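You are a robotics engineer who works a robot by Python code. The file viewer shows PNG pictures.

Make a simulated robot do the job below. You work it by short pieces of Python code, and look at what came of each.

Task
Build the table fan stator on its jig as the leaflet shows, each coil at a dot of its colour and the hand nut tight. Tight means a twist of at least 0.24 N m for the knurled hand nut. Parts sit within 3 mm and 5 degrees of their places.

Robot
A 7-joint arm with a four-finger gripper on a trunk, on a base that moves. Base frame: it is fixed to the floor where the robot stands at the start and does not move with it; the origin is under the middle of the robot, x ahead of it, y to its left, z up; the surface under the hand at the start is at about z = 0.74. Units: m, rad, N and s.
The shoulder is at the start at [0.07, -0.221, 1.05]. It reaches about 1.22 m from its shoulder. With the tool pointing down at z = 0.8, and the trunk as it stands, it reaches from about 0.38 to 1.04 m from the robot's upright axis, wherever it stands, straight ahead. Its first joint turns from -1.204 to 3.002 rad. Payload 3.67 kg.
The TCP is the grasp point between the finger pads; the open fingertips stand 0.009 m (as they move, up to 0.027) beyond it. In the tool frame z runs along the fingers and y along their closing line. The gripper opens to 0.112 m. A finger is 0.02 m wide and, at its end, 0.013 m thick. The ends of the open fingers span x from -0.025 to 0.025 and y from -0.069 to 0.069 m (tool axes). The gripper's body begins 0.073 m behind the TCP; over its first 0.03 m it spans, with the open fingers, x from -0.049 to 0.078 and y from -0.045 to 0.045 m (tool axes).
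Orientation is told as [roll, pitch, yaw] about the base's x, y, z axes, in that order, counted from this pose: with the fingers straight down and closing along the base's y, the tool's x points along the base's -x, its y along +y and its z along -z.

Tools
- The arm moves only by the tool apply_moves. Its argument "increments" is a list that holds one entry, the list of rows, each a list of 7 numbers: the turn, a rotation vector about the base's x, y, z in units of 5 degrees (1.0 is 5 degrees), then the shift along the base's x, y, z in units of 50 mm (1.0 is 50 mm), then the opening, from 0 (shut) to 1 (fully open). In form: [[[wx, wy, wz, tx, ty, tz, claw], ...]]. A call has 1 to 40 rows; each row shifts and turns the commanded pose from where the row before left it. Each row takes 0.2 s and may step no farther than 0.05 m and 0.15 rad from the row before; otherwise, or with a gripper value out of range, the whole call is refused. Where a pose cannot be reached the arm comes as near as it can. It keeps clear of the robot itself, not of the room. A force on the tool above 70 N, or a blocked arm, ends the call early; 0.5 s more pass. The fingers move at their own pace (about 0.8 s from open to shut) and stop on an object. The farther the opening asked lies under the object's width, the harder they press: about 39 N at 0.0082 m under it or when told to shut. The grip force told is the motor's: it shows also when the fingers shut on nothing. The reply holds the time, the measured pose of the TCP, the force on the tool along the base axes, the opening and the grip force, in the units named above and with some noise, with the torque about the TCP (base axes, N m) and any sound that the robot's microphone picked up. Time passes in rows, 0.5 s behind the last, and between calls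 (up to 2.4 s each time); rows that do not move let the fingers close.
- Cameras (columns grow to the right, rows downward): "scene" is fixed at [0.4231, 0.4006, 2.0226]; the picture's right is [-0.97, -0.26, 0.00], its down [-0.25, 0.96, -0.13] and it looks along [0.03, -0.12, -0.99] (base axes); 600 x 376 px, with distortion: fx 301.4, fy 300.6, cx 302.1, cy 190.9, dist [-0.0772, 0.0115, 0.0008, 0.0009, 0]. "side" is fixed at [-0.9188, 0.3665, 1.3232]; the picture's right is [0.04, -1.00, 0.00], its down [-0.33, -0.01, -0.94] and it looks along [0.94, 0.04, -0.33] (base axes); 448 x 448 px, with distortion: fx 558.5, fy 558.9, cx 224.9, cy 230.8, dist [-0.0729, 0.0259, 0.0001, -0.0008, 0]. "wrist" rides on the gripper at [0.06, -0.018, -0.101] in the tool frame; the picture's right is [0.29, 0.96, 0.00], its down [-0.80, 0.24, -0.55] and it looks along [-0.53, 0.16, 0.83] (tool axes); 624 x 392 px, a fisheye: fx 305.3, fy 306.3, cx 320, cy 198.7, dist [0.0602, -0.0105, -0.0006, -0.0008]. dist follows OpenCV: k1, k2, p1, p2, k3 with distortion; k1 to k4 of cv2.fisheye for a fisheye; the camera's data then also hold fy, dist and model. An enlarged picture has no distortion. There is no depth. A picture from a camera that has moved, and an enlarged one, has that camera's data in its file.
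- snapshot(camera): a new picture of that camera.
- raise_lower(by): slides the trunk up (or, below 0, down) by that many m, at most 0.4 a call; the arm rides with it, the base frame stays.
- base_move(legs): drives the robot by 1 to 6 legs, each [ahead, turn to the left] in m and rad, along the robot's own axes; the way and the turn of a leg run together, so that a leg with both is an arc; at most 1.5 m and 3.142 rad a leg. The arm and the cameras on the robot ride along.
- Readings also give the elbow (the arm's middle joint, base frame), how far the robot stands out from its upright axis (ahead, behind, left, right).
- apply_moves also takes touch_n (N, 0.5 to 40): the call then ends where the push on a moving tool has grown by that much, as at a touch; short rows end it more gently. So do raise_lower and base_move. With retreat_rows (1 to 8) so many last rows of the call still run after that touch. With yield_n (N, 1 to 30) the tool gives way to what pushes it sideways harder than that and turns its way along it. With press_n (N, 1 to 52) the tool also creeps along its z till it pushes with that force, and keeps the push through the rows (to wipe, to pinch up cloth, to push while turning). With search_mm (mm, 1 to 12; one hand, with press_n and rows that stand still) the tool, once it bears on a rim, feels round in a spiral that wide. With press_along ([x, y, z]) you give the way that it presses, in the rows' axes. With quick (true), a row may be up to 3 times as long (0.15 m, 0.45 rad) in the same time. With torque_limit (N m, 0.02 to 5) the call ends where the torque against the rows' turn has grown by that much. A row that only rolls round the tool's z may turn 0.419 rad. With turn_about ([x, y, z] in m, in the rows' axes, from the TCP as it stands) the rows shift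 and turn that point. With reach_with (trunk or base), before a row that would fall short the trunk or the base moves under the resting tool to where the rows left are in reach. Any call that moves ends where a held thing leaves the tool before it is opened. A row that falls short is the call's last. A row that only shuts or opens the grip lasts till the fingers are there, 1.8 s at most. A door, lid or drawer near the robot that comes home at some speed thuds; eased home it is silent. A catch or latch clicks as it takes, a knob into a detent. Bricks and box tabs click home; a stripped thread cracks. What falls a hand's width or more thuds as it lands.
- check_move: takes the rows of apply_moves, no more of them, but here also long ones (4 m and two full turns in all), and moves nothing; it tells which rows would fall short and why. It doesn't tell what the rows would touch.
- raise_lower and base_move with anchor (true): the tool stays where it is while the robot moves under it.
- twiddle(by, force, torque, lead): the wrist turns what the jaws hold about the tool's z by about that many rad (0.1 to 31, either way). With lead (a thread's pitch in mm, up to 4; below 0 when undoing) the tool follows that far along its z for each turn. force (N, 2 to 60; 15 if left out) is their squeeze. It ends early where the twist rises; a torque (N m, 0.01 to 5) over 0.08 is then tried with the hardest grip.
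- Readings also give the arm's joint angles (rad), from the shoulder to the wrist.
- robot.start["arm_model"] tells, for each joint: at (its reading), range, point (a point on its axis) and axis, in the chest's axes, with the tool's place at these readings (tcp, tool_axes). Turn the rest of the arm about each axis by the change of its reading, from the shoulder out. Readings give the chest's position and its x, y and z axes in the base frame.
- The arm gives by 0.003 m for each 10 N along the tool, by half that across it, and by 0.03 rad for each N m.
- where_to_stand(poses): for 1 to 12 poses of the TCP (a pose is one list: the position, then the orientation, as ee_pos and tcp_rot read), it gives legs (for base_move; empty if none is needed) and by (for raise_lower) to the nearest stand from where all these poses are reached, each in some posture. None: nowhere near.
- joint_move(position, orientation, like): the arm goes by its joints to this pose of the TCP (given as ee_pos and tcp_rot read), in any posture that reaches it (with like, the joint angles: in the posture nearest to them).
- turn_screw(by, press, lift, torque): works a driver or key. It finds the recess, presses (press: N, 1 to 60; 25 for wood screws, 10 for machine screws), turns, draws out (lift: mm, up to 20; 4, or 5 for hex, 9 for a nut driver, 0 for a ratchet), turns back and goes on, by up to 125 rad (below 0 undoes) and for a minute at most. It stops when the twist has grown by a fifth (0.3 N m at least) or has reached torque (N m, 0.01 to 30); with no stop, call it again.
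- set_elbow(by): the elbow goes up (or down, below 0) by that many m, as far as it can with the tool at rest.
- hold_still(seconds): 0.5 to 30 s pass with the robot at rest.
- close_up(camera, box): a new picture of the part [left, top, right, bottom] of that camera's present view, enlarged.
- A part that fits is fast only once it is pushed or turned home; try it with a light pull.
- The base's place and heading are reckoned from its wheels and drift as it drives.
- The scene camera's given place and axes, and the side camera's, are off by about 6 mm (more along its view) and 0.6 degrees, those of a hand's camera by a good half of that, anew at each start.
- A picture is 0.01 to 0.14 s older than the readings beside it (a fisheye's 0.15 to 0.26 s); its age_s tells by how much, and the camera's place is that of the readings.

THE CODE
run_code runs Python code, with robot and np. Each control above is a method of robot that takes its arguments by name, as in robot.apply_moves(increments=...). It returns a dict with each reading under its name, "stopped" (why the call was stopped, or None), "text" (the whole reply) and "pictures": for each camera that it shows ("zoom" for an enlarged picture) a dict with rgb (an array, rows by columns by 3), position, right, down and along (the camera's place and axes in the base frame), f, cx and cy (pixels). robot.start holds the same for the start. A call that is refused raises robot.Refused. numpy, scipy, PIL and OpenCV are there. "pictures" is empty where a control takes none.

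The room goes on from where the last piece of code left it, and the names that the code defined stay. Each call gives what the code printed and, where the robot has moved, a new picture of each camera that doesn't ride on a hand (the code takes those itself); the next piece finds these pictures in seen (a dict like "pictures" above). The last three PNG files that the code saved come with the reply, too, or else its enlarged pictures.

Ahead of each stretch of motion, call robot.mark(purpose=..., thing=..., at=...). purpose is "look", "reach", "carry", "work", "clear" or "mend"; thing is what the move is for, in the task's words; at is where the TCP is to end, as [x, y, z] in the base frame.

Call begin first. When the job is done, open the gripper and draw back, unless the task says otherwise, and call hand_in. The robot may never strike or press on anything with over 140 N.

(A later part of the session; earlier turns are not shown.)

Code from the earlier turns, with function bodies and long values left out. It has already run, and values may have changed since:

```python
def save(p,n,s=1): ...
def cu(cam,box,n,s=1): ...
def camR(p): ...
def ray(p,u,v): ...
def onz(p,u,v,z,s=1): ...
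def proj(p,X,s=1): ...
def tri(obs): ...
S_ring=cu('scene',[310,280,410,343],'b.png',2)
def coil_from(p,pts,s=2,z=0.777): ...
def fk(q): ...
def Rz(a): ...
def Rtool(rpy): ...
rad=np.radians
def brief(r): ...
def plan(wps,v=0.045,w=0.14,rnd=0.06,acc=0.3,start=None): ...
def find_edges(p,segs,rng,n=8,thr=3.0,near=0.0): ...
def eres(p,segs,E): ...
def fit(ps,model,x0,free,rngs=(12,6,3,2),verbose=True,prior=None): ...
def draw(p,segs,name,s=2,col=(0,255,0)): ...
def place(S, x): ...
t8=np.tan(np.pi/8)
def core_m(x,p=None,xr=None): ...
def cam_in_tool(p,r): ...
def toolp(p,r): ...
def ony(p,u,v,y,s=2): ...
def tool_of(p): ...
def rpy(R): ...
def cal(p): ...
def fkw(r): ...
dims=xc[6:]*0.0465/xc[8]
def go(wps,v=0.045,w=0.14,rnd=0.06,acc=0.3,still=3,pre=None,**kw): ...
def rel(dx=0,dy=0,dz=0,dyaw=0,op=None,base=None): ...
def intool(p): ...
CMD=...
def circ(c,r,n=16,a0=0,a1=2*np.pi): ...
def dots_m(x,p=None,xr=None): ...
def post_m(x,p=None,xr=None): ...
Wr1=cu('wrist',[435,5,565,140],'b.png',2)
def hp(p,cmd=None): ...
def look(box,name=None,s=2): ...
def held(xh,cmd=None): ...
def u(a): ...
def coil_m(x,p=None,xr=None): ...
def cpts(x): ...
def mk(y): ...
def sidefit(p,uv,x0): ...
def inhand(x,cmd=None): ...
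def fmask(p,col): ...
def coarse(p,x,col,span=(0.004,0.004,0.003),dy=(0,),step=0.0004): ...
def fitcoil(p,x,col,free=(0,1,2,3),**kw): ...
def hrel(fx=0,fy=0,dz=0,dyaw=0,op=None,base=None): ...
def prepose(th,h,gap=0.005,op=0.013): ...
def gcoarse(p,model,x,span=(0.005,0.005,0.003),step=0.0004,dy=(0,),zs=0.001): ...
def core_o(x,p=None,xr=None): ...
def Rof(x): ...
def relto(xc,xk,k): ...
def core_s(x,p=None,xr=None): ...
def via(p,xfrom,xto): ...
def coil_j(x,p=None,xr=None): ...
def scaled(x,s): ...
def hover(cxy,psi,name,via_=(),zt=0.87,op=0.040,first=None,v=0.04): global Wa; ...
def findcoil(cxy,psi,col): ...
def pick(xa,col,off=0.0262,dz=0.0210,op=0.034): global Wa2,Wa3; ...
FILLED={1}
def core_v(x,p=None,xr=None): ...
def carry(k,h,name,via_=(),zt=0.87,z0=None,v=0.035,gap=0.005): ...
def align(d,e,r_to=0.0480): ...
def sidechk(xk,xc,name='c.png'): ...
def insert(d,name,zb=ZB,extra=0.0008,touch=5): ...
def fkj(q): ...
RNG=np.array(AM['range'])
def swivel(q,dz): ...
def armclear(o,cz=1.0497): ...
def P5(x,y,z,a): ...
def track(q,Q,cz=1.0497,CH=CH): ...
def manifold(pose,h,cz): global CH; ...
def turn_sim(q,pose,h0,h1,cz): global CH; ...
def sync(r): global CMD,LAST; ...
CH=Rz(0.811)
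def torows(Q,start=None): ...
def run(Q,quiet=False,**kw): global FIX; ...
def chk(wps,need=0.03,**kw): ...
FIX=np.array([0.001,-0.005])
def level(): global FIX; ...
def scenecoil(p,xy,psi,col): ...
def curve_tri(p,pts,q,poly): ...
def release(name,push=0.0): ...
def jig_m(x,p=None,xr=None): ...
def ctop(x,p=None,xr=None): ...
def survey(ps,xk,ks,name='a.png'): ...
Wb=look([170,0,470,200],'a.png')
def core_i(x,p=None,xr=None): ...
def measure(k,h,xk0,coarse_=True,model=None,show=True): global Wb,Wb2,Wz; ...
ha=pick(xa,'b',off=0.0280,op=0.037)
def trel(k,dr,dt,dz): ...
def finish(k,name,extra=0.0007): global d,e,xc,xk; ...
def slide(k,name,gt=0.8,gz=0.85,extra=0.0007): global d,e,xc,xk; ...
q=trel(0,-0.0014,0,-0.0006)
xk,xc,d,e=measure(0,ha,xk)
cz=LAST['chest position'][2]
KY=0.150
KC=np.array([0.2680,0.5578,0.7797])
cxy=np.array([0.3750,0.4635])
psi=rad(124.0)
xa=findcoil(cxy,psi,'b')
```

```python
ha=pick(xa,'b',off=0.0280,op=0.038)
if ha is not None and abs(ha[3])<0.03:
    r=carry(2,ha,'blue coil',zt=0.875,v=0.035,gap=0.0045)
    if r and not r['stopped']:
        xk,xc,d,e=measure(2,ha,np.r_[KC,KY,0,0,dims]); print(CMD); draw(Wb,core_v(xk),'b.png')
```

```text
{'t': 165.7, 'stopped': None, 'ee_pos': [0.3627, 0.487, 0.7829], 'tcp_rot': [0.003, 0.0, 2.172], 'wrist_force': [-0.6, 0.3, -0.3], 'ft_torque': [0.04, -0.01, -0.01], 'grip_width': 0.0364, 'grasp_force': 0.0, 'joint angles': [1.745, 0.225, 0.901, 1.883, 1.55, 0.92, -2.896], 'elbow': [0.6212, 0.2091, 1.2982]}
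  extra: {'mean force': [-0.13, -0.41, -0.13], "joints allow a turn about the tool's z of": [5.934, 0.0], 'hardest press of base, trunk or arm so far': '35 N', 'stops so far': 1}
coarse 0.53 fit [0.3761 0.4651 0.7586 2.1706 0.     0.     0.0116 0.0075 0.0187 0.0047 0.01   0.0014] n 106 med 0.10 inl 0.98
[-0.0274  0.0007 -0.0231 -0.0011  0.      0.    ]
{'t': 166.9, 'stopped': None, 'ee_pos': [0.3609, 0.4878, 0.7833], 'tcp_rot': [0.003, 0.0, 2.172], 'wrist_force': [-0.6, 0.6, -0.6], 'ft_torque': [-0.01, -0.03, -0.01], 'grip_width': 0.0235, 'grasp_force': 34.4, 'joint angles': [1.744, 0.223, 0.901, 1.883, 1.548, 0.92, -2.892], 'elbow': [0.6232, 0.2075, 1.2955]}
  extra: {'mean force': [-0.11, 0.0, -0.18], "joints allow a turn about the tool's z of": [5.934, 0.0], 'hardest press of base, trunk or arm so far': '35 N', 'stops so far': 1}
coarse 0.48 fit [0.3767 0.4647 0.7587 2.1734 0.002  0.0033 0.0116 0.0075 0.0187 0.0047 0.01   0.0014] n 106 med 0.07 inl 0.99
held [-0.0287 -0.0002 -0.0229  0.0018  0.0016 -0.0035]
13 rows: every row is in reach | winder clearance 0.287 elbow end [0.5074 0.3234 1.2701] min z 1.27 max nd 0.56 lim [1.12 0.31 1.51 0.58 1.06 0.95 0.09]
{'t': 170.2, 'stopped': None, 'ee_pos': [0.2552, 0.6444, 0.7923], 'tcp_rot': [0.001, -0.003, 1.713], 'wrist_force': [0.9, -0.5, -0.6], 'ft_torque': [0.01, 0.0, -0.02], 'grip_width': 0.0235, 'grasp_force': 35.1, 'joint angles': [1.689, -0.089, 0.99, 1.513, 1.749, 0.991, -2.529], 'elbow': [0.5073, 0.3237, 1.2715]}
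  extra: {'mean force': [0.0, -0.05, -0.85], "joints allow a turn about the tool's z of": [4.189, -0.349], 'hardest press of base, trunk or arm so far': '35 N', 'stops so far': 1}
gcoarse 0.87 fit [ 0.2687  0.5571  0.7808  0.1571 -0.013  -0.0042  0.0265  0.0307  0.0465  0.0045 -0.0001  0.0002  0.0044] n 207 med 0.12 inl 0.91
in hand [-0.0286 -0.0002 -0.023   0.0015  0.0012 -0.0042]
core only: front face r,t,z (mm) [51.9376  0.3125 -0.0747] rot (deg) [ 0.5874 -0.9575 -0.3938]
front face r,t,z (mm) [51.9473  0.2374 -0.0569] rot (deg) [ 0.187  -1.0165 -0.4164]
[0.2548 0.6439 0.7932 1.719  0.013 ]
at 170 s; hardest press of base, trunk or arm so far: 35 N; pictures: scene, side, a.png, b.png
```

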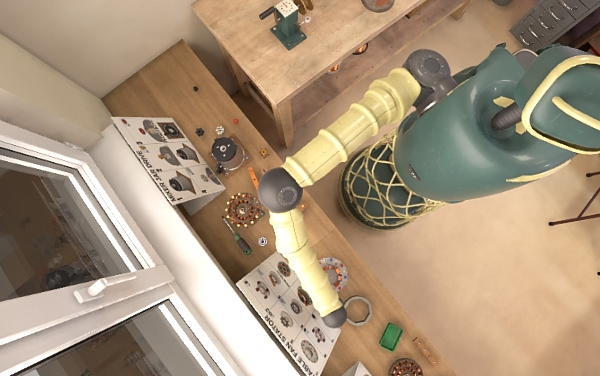

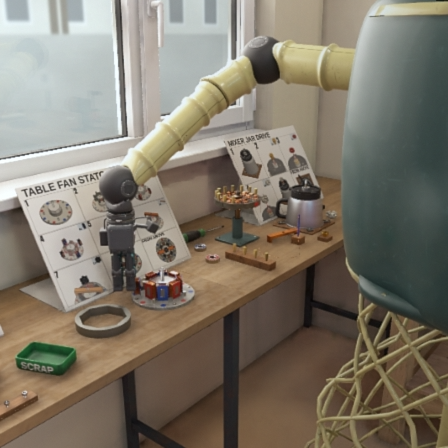

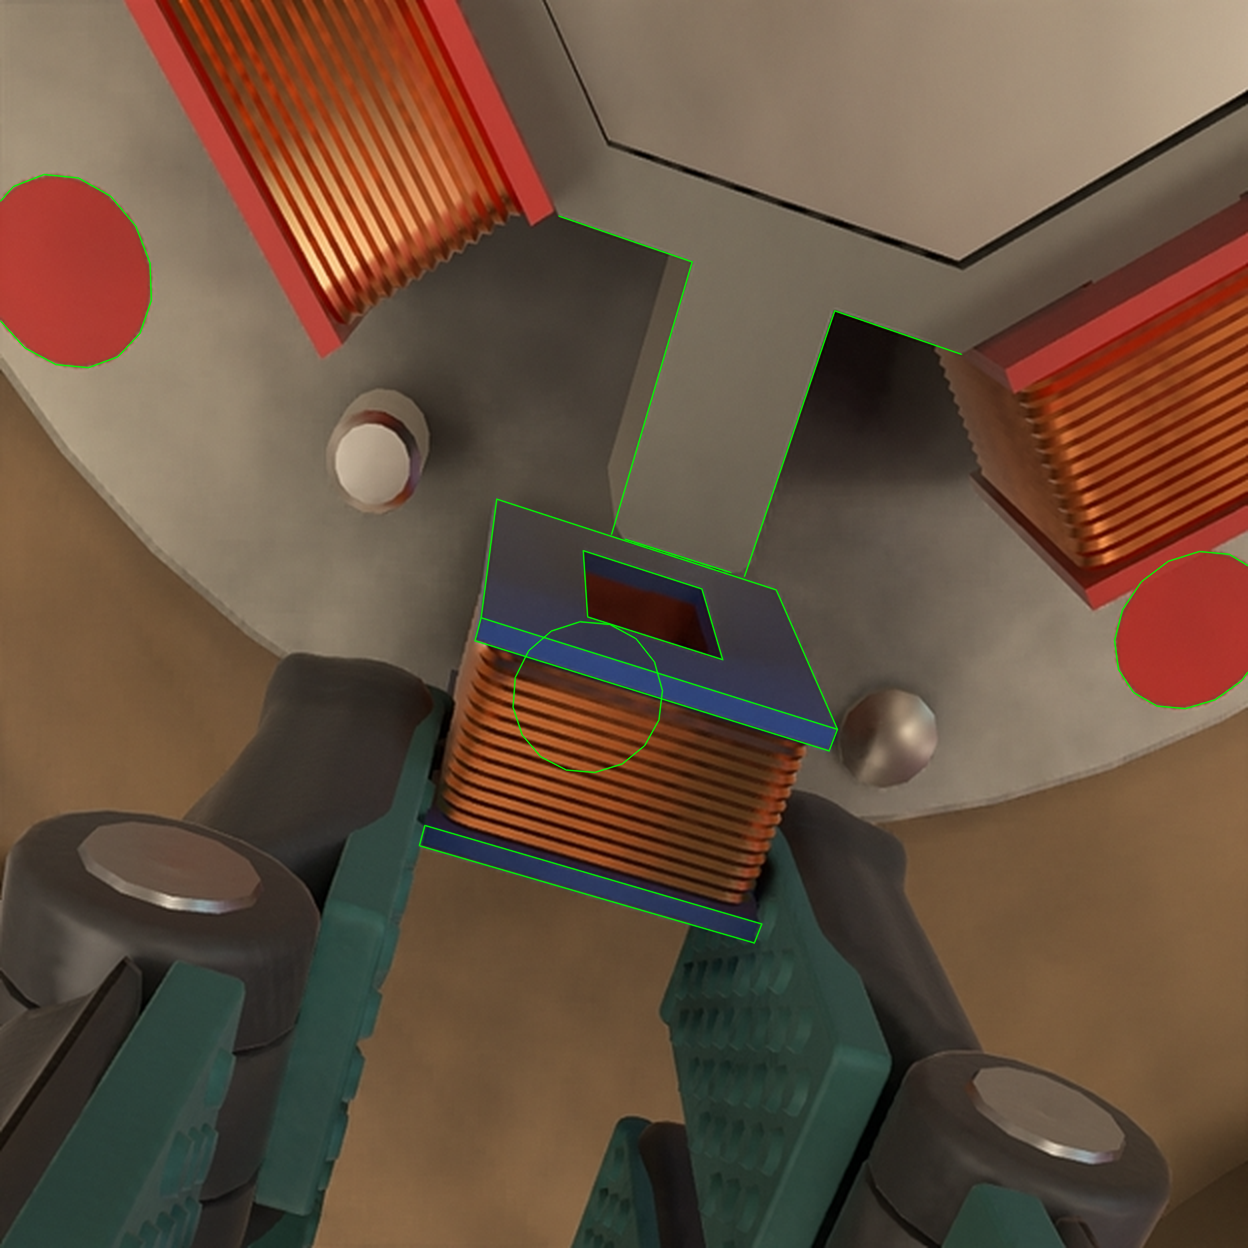

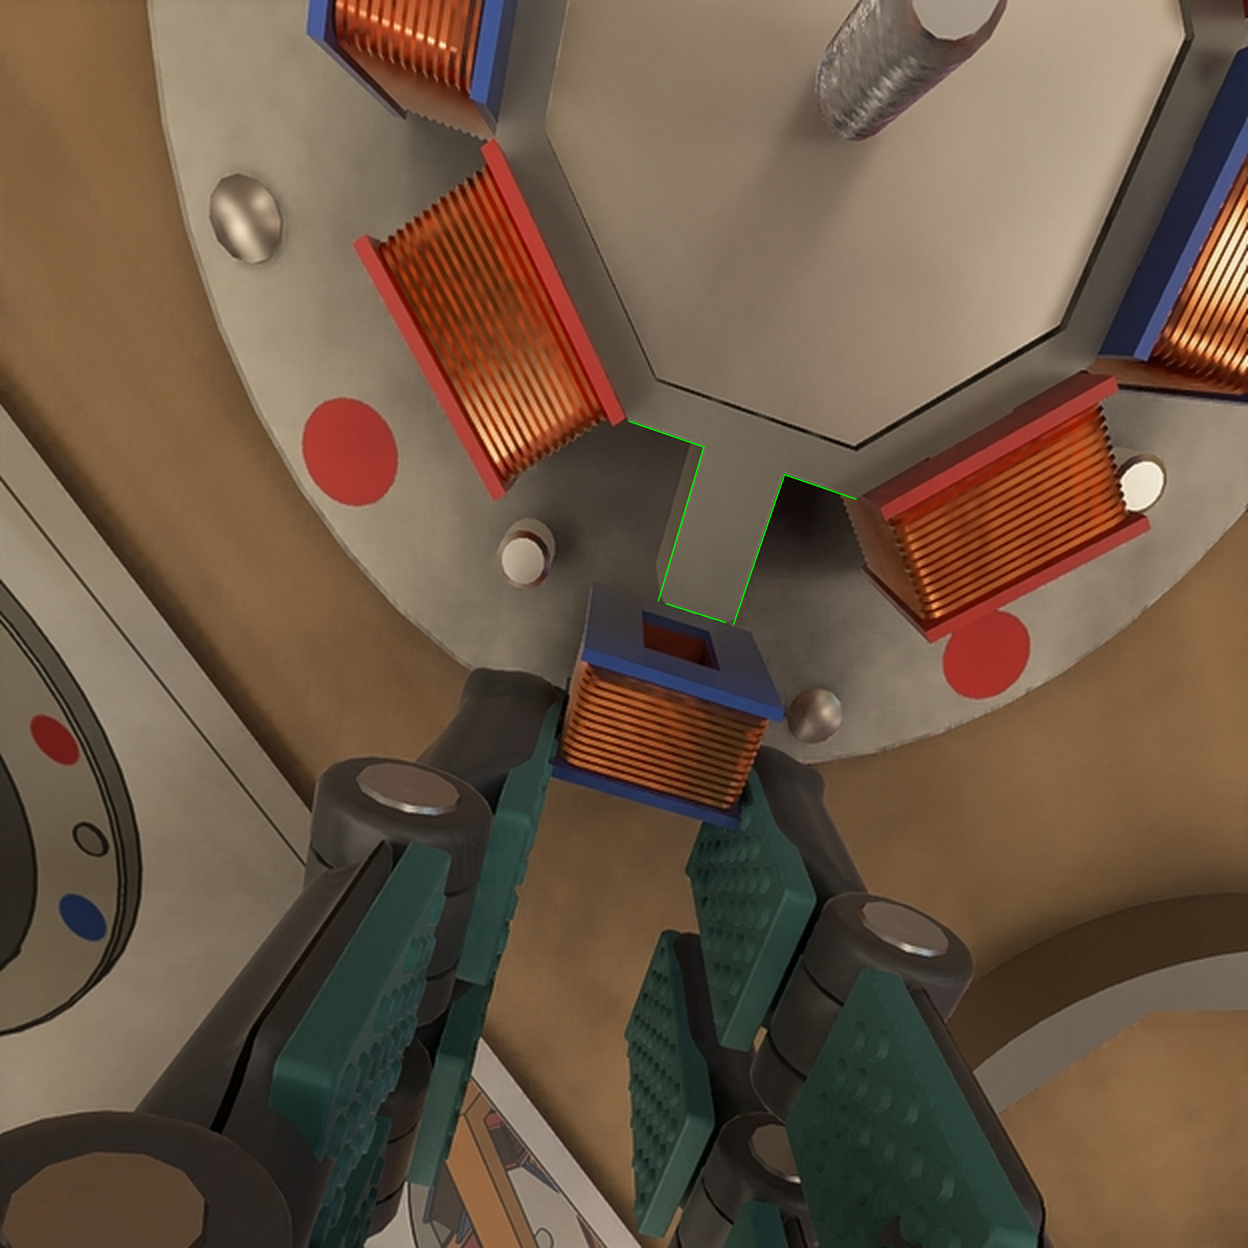

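```python
r=go([trel(2,-0.0032,-0.0002,0)],v=0.003,acc=0.6,still=2); xk,xc,d,e=measure(2,ha,xk,coarse_=False)
if abs(d[1])<0.0012 and abs(d[2]-0.0002)<0.0012: slide(2,'blue coil',extra=0.0008)
Dj=cu('side',[106,238,200,322],'c.png',2)
```

```text
{'t': 171.3, 'stopped': None, 'ee_pos': [0.2558, 0.6412, 0.7929], 'tcp_rot': [0.003, -0.003, 1.713], 'wrist_force': [-0.4, 0.0, 0.7], 'ft_torque': [0.02, -0.03, 0.03], 'grip_width': 0.0235, 'grasp_force': 34.9, 'joint angles': [1.693, -0.084, 0.988, 1.525, 1.744, 0.988, -2.522], 'elbow': [0.5107, 0.3225, 1.2746]}
  extra: {'mean force': [-0.31, -0.09, -0.93], "joints allow a turn about the tool's z of": [4.189, -0.349], 'hardest press of base, trunk or arm so far': '35 N', 'stops so far': 1}
gcoarse 0.93 fit [ 0.2692  0.5583  0.7798  0.156   0.0055 -0.0006  0.0265  0.0307  0.0465  0.0045  0.0001 -0.0003  0.0054] n 241 med 0.12 inl 0.90
in hand [-0.0286 -0.0002 -0.023   0.0015 -0.0004 -0.0058]
core only: front face r,t,z (mm) [47.5509  0.8959 -0.2328] rot (deg) [ 0.6658 -0.2687 -0.3179]
front face r,t,z (mm) [47.4851  0.7604 -0.0885] rot (deg) [ 0.0586 -0.0255 -0.3624]
{'t': 174.5, 'stopped': None, 'ee_pos': [0.2579, 0.6223, 0.7935], 'tcp_rot': [0.001, -0.003, 1.714], 'wrist_force': [1.5, 1.3, -0.5], 'ft_torque': [0.01, 0.0, 0.04], 'grip_width': 0.0235, 'grasp_force': 34.8, 'joint angles': [1.705, -0.061, 0.979, 1.578, 1.726, 0.974, -2.494], 'elbow': [0.5199, 0.3151, 1.2807]}
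  extra: {'mean force': [1.11, 0.87, -0.08], "joints allow a turn about the tool's z of": [4.363, -0.524], 'hardest press of base, trunk or arm so far': '35 N', 'stops so far': 1}
gcoarse 0.47 fit [ 0.2745  0.5585  0.7787  0.1557  0.0124  0.0209  0.0265  0.0307  0.0465  0.0045  0.0004 -0.0009 -0.0025] n 153 med 0.36 inl 0.79
in hand [-0.0288 -0.0003 -0.0229 -0.0001 -0.0038  0.0012]
core only: front face r,t,z (mm) [30.0633  5.5115  1.4889] rot (deg) [1.6737 1.1276 0.1501]
front face r,t,z (mm) [30.1539  5.1858  1.1619] rot (deg) [-1.2904  0.9548 -0.4351]
at 175 s; hardest press of base, trunk or arm so far: 35 N; pictures: scene, side, a.png, c.png
```

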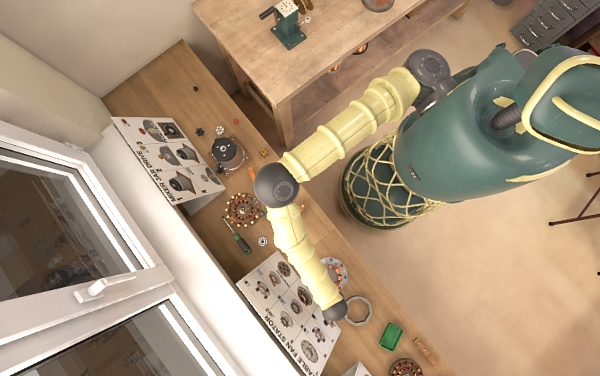

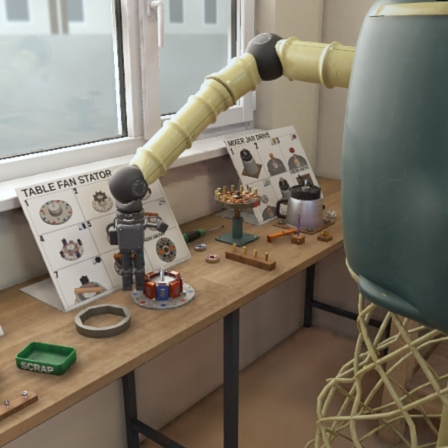

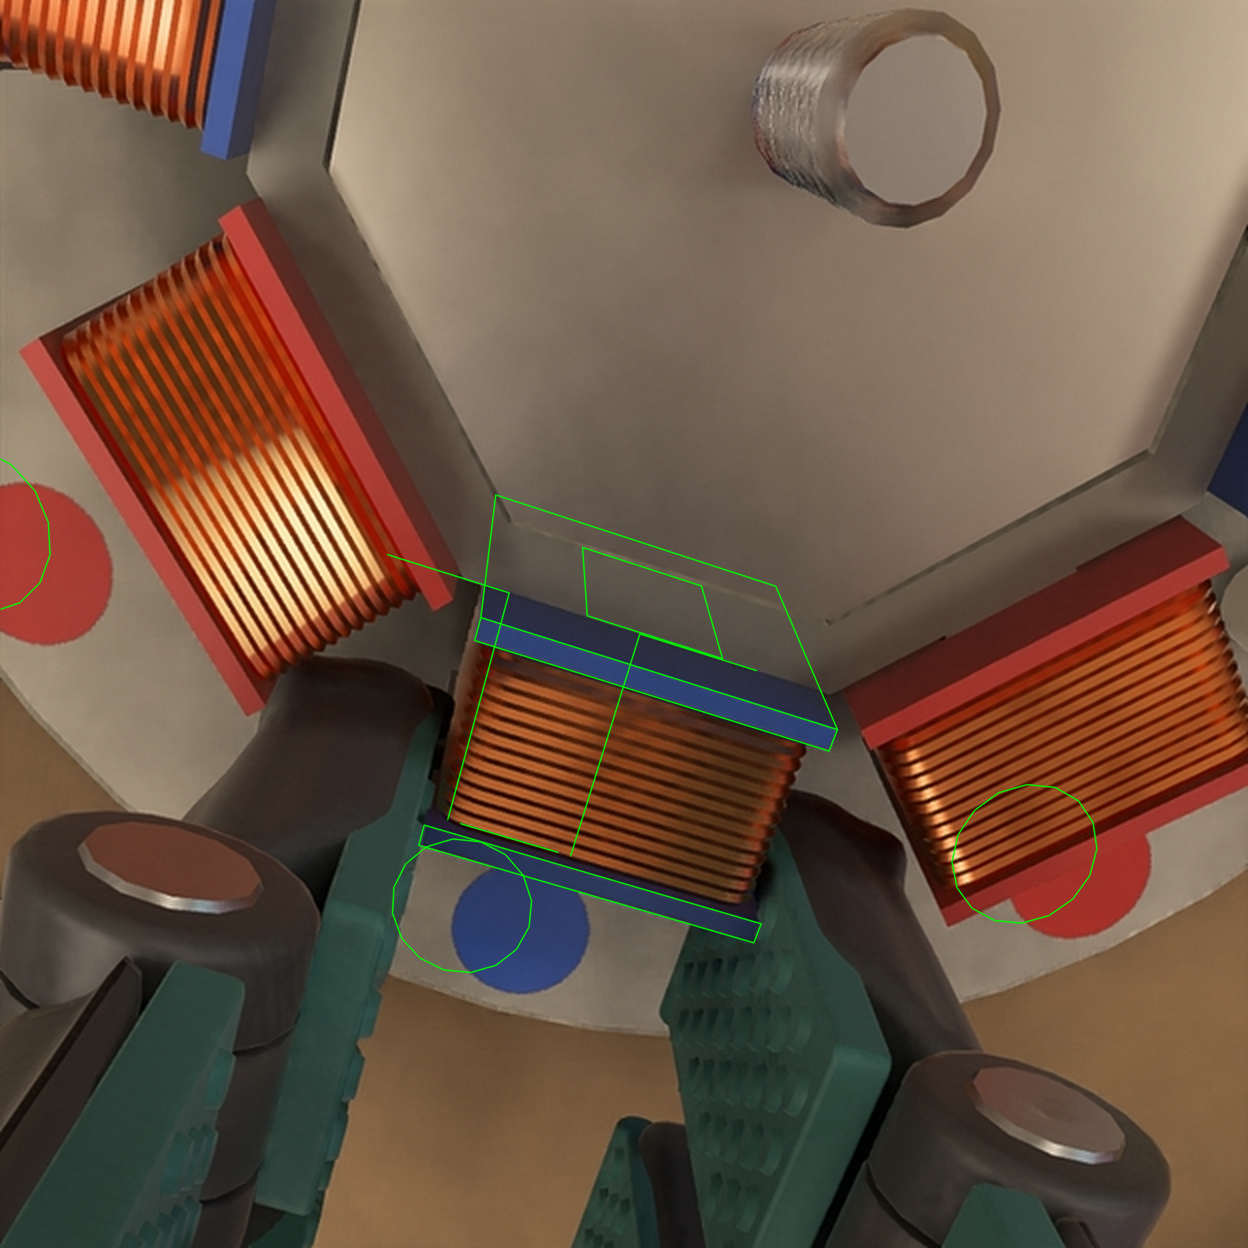

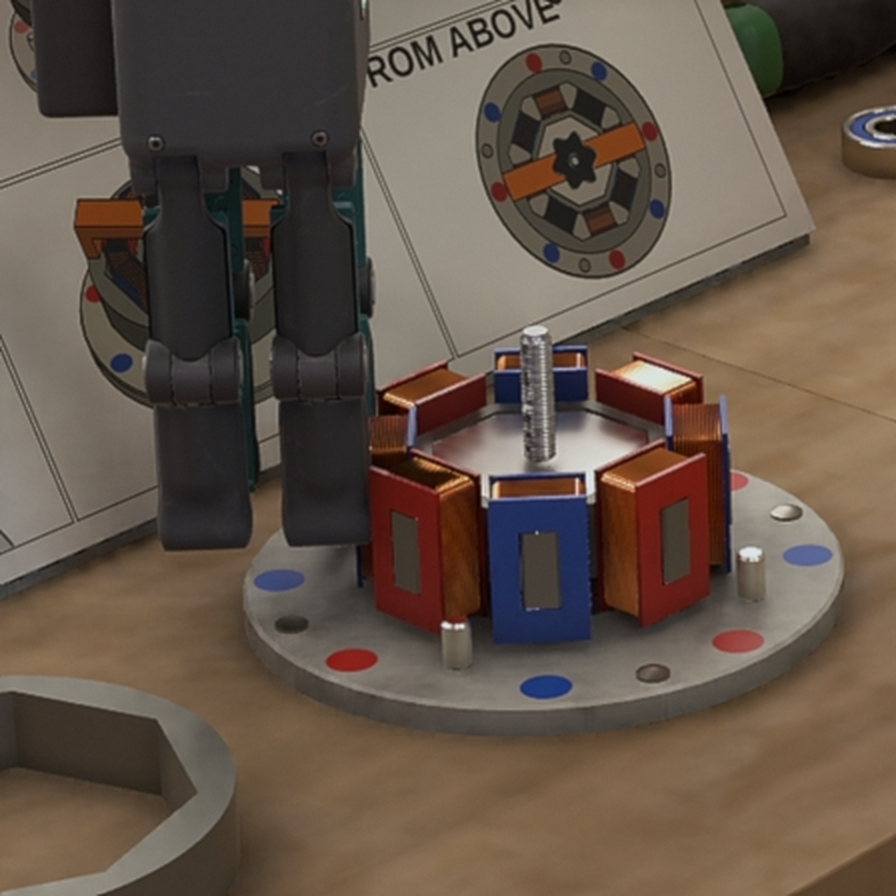

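```python
FILLED.add(2); KY=0.156; KC=np.array([0.2689,0.5578,0.7802])
def ring_m(x,p=None,xr=None):
    ri,R=x[6:8]; S=[np.array([[[ri,-ri*t8,0],[ri,0,0]],[[ri,0,0],[ri,ri*t8,0]]])@Rz(k*np.pi/4).T for k in range(8)]
    return place(np.concatenate(S+[circ([0,0,0],R,48)]),x)
xr=fit(S_ring,ring_m,[0.12,0.6614,0.760,rad(25.9),0,0,.0468,.0586],[0,1,3,6,7],rngs=(2,1.5)); print(xr[6:]*1000)
p=hp(Wr1,np.array([0.2741,0.5533,0.9297,0.541,0.076])); x=gcoarse(p,ring_m,xr+np.r_[.002,.002,0,.01,0,0,0,0]); x=fit(p,ring_m,x,[0,1,2,3,4,5,7],rngs=(5,3,2)); print(x[6:]*1000); RD=x[6:].copy()
xr=x.copy(); xr[4:6]=0
robot.mark(purpose='clear',thing='blue coil',at=[CMD[0],CMD[1],0.85])
r=run(np.array([rel(op=0.0272)])); look([170,0,470,200],'c.png')
psi=xr[3]+np.pi/4; t=xr[:3]+0.0501*u(psi+np.pi/2)
wp=[hrel(0.001,0,0.02),hrel(0.004,0,0.05),[t[0],t[1],0.845,psi,0.032],[t[0],t[1],0.812,psi,0.032]]
if chk(wp,v=0.03,rnd=0.03):
    robot.mark(purpose='reach',thing='stator ring',at=[t[0],t[1],0.780])
    r=go(wp,v=0.03,rnd=0.03)
    Wr=look([60,0,400,300]); x=gcoarse(Wr,ring_m,xr,span=(.007,.007,.003)); xr=fit(Wr,ring_m,x,range(6),rngs=(5,3,2)); draw(Wr,ring_m(xr),'a.png')
    Dj=cu('side',[126,248,200,322],'b.png',2); Sj=cu('scene',[285,245,385,308],'c.png',2)
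```

```text
fit [0.1202 0.6614 0.76   0.4504 0.     0.     0.047  0.0587] n 176 med 0.06 inl 1.00
[47.0044 58.747 ]
gcoarse 0.89 fit [0.1221 0.6636 0.7608 0.4601 0.0023 0.0031 0.047  0.0587] n 353 med 0.06 inl 1.00
[47.0044 58.6766]
{'t': 175.1, 'stopped': None, 'ee_pos': [0.259, 0.6235, 0.7929], 'tcp_rot': [0.001, -0.003, 1.714], 'wrist_force': [-0.3, 0.2, -0.1], 'ft_torque': [-0.03, -0.07, -0.01], 'grip_width': 0.0272, 'grasp_force': 0.1, 'joint angles': [1.705, -0.059, 0.979, 1.58, 1.724, 0.972, -2.494], 'elbow': [0.5204, 0.3163, 1.2805]}
  extra: {'mean force': [0.1, 0.53, 0.31], "joints allow a turn about the tool's z of": [4.363, -0.524], 'hardest press of base, trunk or arm so far': '35 N', 'stops so far': 1}
12 rows: every row is in reach | winder clearance 0.328 elbow end [0.3747 0.3903 1.2744] min z 1.27 max nd 0.56 lim [1.21 0.03 1.5  0.92 1.01 0.96 0.5 ]
{'t': 178.2, 'stopped': None, 'ee_pos': [0.0741, 0.6764, 0.8135], 'tcp_rot': [-0.002, -0.004, 1.247], 'wrist_force': [0.0, 0.3, -0.8], 'ft_torque': [-0.02, 0.02, 0.03], 'grip_width': 0.0304, 'grasp_force': 0.1, 'joint angles': [1.625, -0.326, 1.119, 1.396, 1.71, 1.119, -1.897], 'elbow': [0.3951, 0.3843, 1.2385]}
  extra: {'mean force': [-0.09, 0.29, 0.11], "joints allow a turn about the tool's z of": [2.618, -1.047], 'hardest press of base, trunk or arm so far': '35 N', 'stops so far': 1}
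gcoarse 0.85 fit [ 0.1225  0.6671  0.7594  0.4572  0.003  -0.0004  0.047   0.0587] n 258 med 0.08 inl 0.96
at 178 s; hardest press of base, trunk or arm so far: 35 N; pictures: scene, side, a.png, b.png, c.png
```

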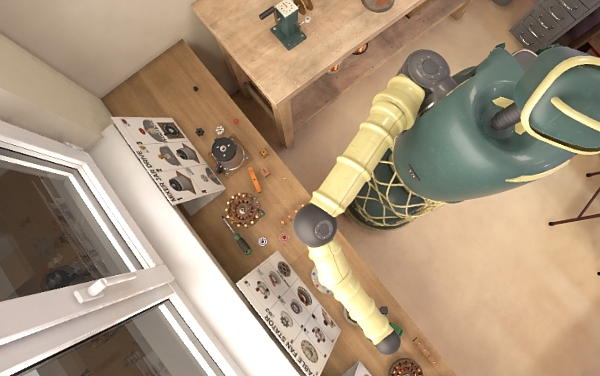

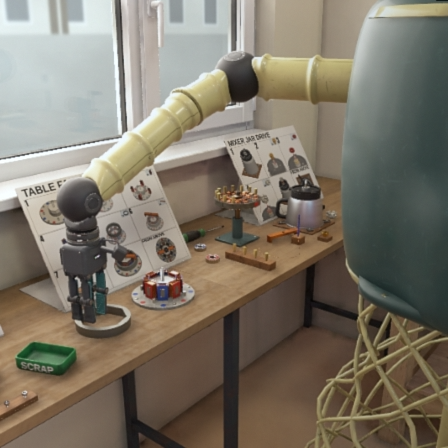

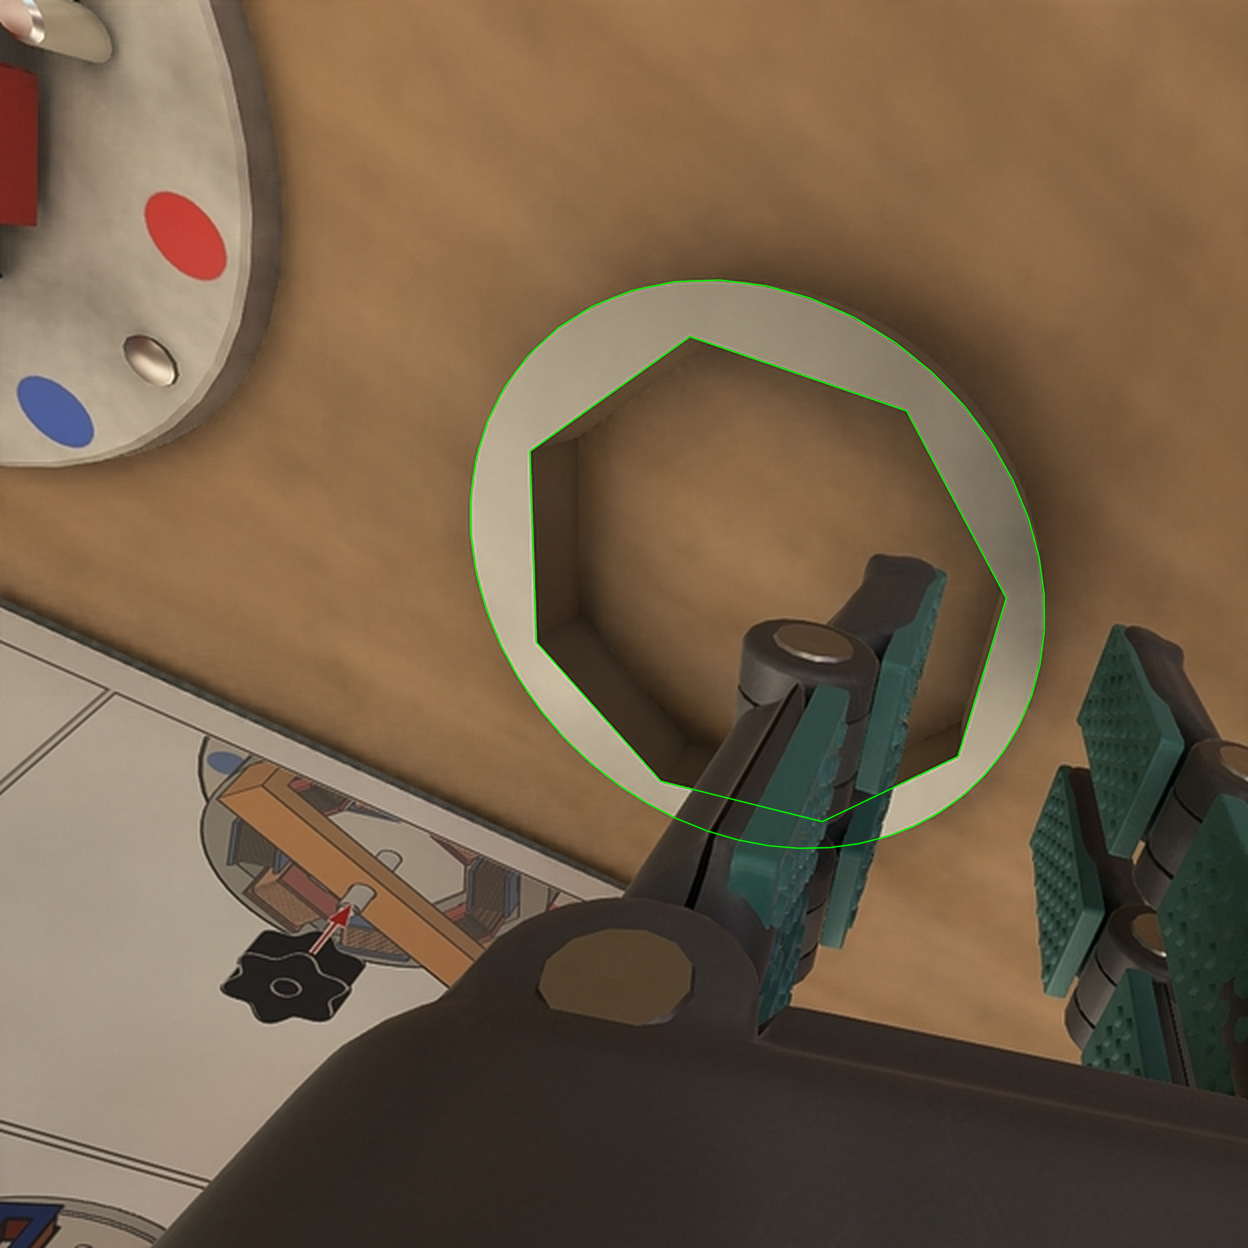

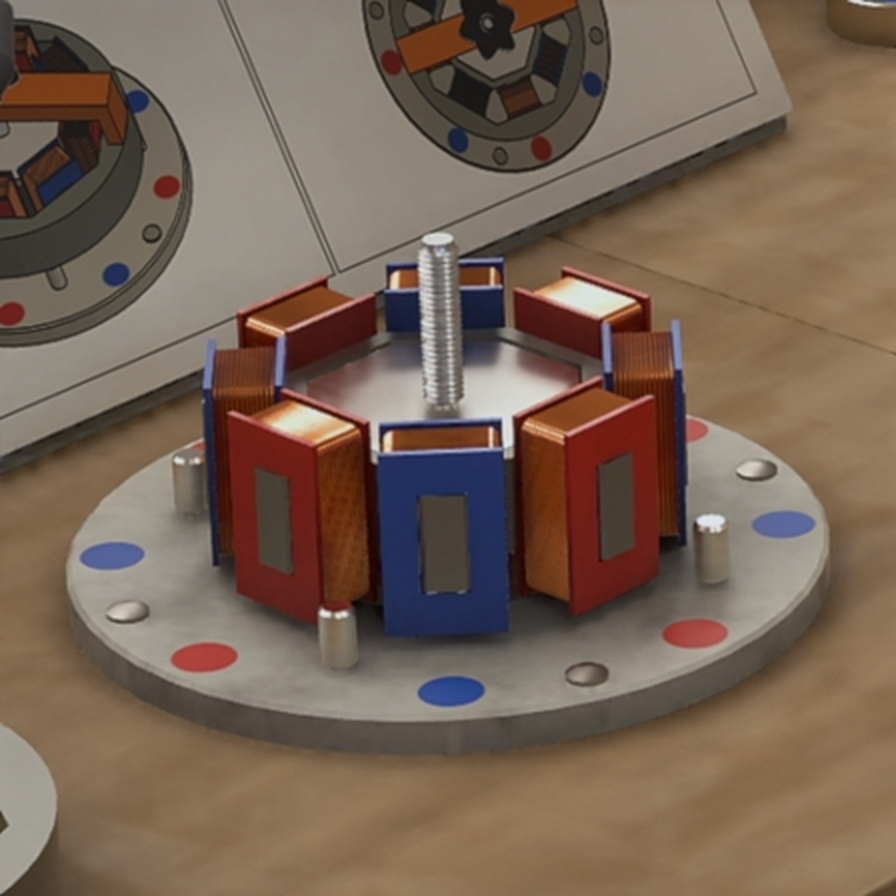

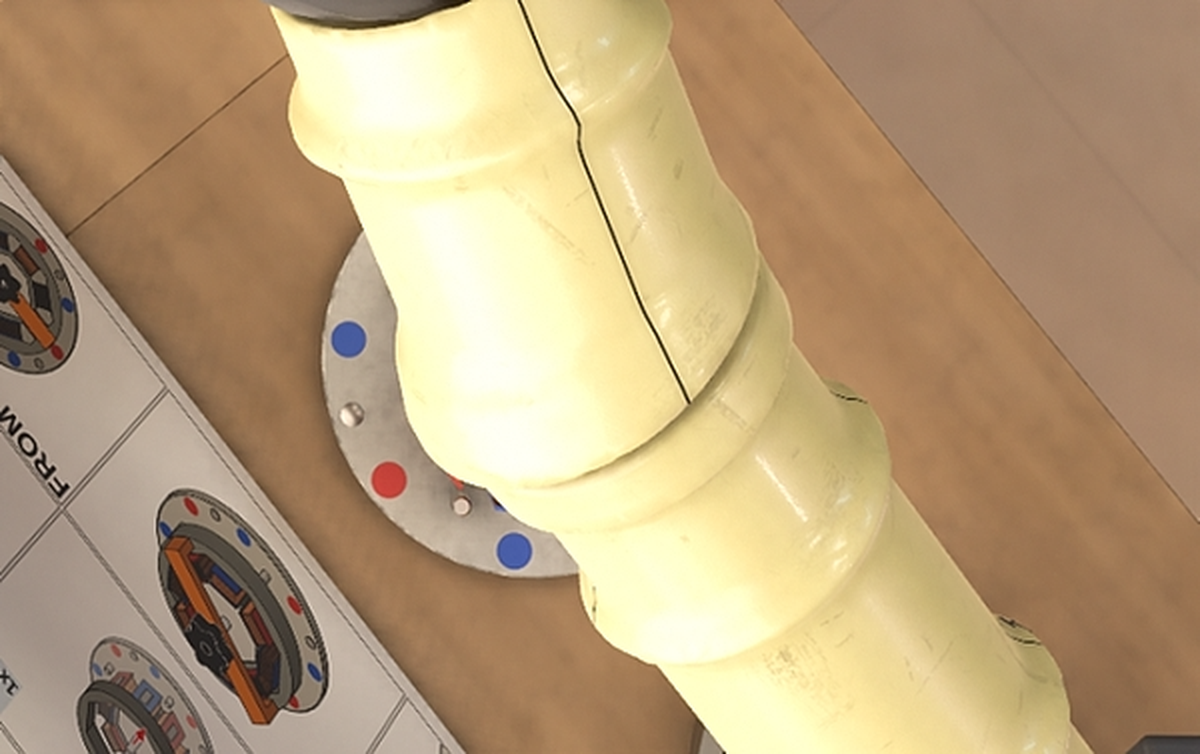

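```python
import inspect
print(CMD, FIX, xr)
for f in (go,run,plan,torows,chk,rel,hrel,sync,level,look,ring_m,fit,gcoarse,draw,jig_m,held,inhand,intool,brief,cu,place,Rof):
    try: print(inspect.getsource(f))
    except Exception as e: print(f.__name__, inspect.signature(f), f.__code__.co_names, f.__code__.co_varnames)
p=look([60,0,400,300],'Wr1')
```

```text
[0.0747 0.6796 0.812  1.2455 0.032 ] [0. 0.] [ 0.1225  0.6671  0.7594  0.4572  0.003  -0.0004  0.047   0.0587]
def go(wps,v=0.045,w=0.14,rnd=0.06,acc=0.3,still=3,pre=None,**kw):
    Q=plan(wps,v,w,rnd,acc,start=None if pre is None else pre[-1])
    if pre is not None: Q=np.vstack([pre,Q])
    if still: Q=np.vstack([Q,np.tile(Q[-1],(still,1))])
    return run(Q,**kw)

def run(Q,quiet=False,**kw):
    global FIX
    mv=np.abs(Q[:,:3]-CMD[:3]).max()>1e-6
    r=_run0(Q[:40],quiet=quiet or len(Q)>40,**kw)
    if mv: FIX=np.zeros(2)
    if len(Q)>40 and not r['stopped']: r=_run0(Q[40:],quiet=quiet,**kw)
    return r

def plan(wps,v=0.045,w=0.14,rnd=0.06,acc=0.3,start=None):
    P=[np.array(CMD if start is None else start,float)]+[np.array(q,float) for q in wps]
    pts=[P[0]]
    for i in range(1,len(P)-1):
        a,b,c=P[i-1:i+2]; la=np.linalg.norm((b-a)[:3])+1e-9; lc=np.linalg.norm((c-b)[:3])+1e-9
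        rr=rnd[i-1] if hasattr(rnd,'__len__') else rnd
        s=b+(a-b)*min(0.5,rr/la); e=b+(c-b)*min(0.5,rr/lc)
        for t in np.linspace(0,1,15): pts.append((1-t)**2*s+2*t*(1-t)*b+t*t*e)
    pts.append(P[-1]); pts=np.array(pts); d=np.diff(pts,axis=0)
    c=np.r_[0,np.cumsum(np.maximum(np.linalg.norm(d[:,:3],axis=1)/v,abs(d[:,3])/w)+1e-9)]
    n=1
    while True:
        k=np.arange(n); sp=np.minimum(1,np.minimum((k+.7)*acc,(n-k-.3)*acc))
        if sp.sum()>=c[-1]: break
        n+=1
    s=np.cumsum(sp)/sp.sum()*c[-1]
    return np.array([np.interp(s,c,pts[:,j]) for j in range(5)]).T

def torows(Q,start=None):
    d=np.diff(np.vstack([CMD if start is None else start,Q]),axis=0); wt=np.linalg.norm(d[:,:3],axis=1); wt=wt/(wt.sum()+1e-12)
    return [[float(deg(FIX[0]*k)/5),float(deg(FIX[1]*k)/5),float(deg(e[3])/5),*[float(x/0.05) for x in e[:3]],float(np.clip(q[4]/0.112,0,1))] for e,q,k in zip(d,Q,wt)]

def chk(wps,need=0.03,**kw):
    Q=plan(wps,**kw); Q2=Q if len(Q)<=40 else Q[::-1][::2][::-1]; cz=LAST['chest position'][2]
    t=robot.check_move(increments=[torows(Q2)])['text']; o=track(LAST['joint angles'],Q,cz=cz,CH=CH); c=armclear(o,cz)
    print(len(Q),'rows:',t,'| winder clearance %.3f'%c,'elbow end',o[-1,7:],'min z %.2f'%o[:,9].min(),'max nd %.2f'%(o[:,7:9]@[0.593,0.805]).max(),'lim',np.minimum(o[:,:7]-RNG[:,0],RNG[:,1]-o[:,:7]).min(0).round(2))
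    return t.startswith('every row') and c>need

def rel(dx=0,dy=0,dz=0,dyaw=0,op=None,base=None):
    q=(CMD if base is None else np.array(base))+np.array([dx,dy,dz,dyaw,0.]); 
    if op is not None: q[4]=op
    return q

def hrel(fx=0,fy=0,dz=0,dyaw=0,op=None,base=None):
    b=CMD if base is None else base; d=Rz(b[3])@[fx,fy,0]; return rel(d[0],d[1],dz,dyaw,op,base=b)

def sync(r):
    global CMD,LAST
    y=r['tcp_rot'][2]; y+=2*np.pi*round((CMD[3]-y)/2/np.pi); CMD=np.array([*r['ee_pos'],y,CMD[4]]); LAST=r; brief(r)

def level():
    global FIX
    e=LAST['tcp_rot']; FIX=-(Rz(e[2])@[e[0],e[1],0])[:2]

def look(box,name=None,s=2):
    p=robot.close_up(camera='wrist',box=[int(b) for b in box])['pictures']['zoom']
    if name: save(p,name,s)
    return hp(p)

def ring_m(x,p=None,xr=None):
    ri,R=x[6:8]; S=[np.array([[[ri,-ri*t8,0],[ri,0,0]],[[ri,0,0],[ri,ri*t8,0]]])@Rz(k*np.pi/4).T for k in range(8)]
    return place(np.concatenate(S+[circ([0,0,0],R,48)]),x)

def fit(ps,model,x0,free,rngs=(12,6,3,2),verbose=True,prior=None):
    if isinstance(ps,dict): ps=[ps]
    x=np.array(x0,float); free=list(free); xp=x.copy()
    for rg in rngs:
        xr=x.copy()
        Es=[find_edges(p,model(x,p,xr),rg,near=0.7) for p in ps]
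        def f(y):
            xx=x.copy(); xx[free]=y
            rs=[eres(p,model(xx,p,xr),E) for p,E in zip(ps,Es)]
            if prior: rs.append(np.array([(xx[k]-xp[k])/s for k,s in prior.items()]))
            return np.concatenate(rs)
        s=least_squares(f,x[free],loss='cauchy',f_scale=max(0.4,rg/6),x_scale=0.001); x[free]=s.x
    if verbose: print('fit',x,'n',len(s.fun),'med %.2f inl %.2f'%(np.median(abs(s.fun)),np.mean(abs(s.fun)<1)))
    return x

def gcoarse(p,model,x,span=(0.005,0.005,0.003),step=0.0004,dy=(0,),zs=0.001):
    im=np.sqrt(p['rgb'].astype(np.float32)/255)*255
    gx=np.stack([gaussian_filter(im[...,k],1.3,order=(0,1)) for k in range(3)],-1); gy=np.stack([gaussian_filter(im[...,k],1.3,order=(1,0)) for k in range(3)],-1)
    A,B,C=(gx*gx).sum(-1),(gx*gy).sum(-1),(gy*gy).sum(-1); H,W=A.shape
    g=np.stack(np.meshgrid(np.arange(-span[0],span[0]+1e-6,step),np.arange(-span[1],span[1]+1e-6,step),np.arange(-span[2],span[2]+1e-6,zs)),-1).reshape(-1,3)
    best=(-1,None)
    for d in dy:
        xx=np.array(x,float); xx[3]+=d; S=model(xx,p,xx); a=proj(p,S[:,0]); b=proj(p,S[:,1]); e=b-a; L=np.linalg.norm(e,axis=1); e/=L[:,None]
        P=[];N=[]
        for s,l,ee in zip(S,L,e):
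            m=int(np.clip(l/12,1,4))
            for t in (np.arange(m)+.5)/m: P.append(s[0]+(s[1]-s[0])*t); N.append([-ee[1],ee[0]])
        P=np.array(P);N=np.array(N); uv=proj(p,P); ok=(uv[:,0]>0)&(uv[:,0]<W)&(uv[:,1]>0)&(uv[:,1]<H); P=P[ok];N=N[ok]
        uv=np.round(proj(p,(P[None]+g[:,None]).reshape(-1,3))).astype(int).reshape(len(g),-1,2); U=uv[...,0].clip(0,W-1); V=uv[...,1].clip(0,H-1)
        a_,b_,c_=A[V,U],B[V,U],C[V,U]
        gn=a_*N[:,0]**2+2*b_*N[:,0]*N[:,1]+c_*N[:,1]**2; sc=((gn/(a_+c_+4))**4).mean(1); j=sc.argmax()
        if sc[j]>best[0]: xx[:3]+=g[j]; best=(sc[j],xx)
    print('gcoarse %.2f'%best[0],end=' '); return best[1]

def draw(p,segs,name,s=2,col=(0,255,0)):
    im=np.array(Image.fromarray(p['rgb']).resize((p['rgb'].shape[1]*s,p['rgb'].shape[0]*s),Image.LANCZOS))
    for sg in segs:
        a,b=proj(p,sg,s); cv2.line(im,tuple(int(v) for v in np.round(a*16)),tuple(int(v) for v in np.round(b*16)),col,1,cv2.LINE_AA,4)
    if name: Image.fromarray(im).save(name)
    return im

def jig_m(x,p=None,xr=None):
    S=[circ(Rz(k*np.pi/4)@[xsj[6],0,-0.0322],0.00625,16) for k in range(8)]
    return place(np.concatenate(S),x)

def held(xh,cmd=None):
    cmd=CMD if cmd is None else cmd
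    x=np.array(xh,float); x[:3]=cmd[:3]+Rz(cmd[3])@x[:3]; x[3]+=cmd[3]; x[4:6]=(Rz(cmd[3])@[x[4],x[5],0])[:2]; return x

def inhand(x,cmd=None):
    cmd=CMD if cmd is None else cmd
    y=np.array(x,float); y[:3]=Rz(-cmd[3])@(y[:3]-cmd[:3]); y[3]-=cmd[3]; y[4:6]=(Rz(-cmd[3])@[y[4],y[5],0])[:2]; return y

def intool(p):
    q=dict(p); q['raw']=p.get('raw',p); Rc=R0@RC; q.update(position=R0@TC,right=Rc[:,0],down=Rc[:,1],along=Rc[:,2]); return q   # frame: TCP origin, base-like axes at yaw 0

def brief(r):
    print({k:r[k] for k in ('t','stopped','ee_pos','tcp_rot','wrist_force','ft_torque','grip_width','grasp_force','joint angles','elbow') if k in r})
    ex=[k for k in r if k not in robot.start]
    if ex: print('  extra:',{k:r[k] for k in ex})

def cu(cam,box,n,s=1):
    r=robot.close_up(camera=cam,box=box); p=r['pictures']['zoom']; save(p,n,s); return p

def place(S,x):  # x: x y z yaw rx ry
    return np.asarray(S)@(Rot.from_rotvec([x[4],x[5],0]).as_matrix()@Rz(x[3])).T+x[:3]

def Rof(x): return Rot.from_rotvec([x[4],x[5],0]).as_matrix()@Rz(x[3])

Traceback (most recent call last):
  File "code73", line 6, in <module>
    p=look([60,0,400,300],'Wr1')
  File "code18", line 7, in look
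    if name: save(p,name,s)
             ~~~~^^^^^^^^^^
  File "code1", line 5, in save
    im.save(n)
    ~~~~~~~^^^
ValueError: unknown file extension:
at 178 s; hardest press of base, trunk or arm so far: 35 N; pictures: 358_zoom.png
```

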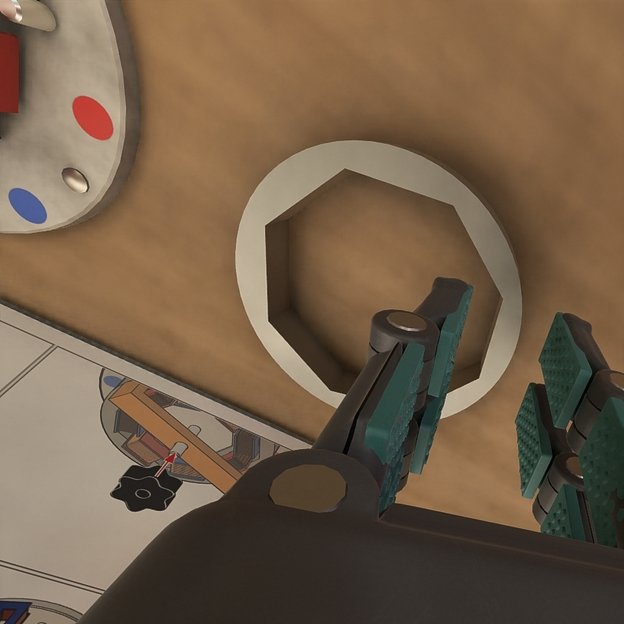

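```python
p=look([60,0,400,300])
xr=fit(p,ring_m,xr,[0,1,2,3],rngs=(6,3,2))
draw(p,ring_m(xr),'a.png')
psi=xr[3]+np.pi/4
g=np.r_[xr[:2]+0.0501*u(psi+np.pi/2)[:2], xr[2]+0.020, psi, 0.030]
print(g, g-CMD, LAST['tcp_rot'], LAST['wrist_force'])
```

```text
fit [ 0.1225  0.6671  0.7594  0.4572  0.003  -0.0004  0.047   0.0587] n 258 med 0.08 inl 0.97
[0.0751 0.6832 0.7794 1.2426 0.03  ] [ 0.0004  0.0037 -0.0326 -0.003  -0.002 ] [-0.002, -0.004, 1.247] [0.0, 0.3, -0.8]
at 178 s; hardest press of base, trunk or arm so far: 35 N; pictures: a.png
```

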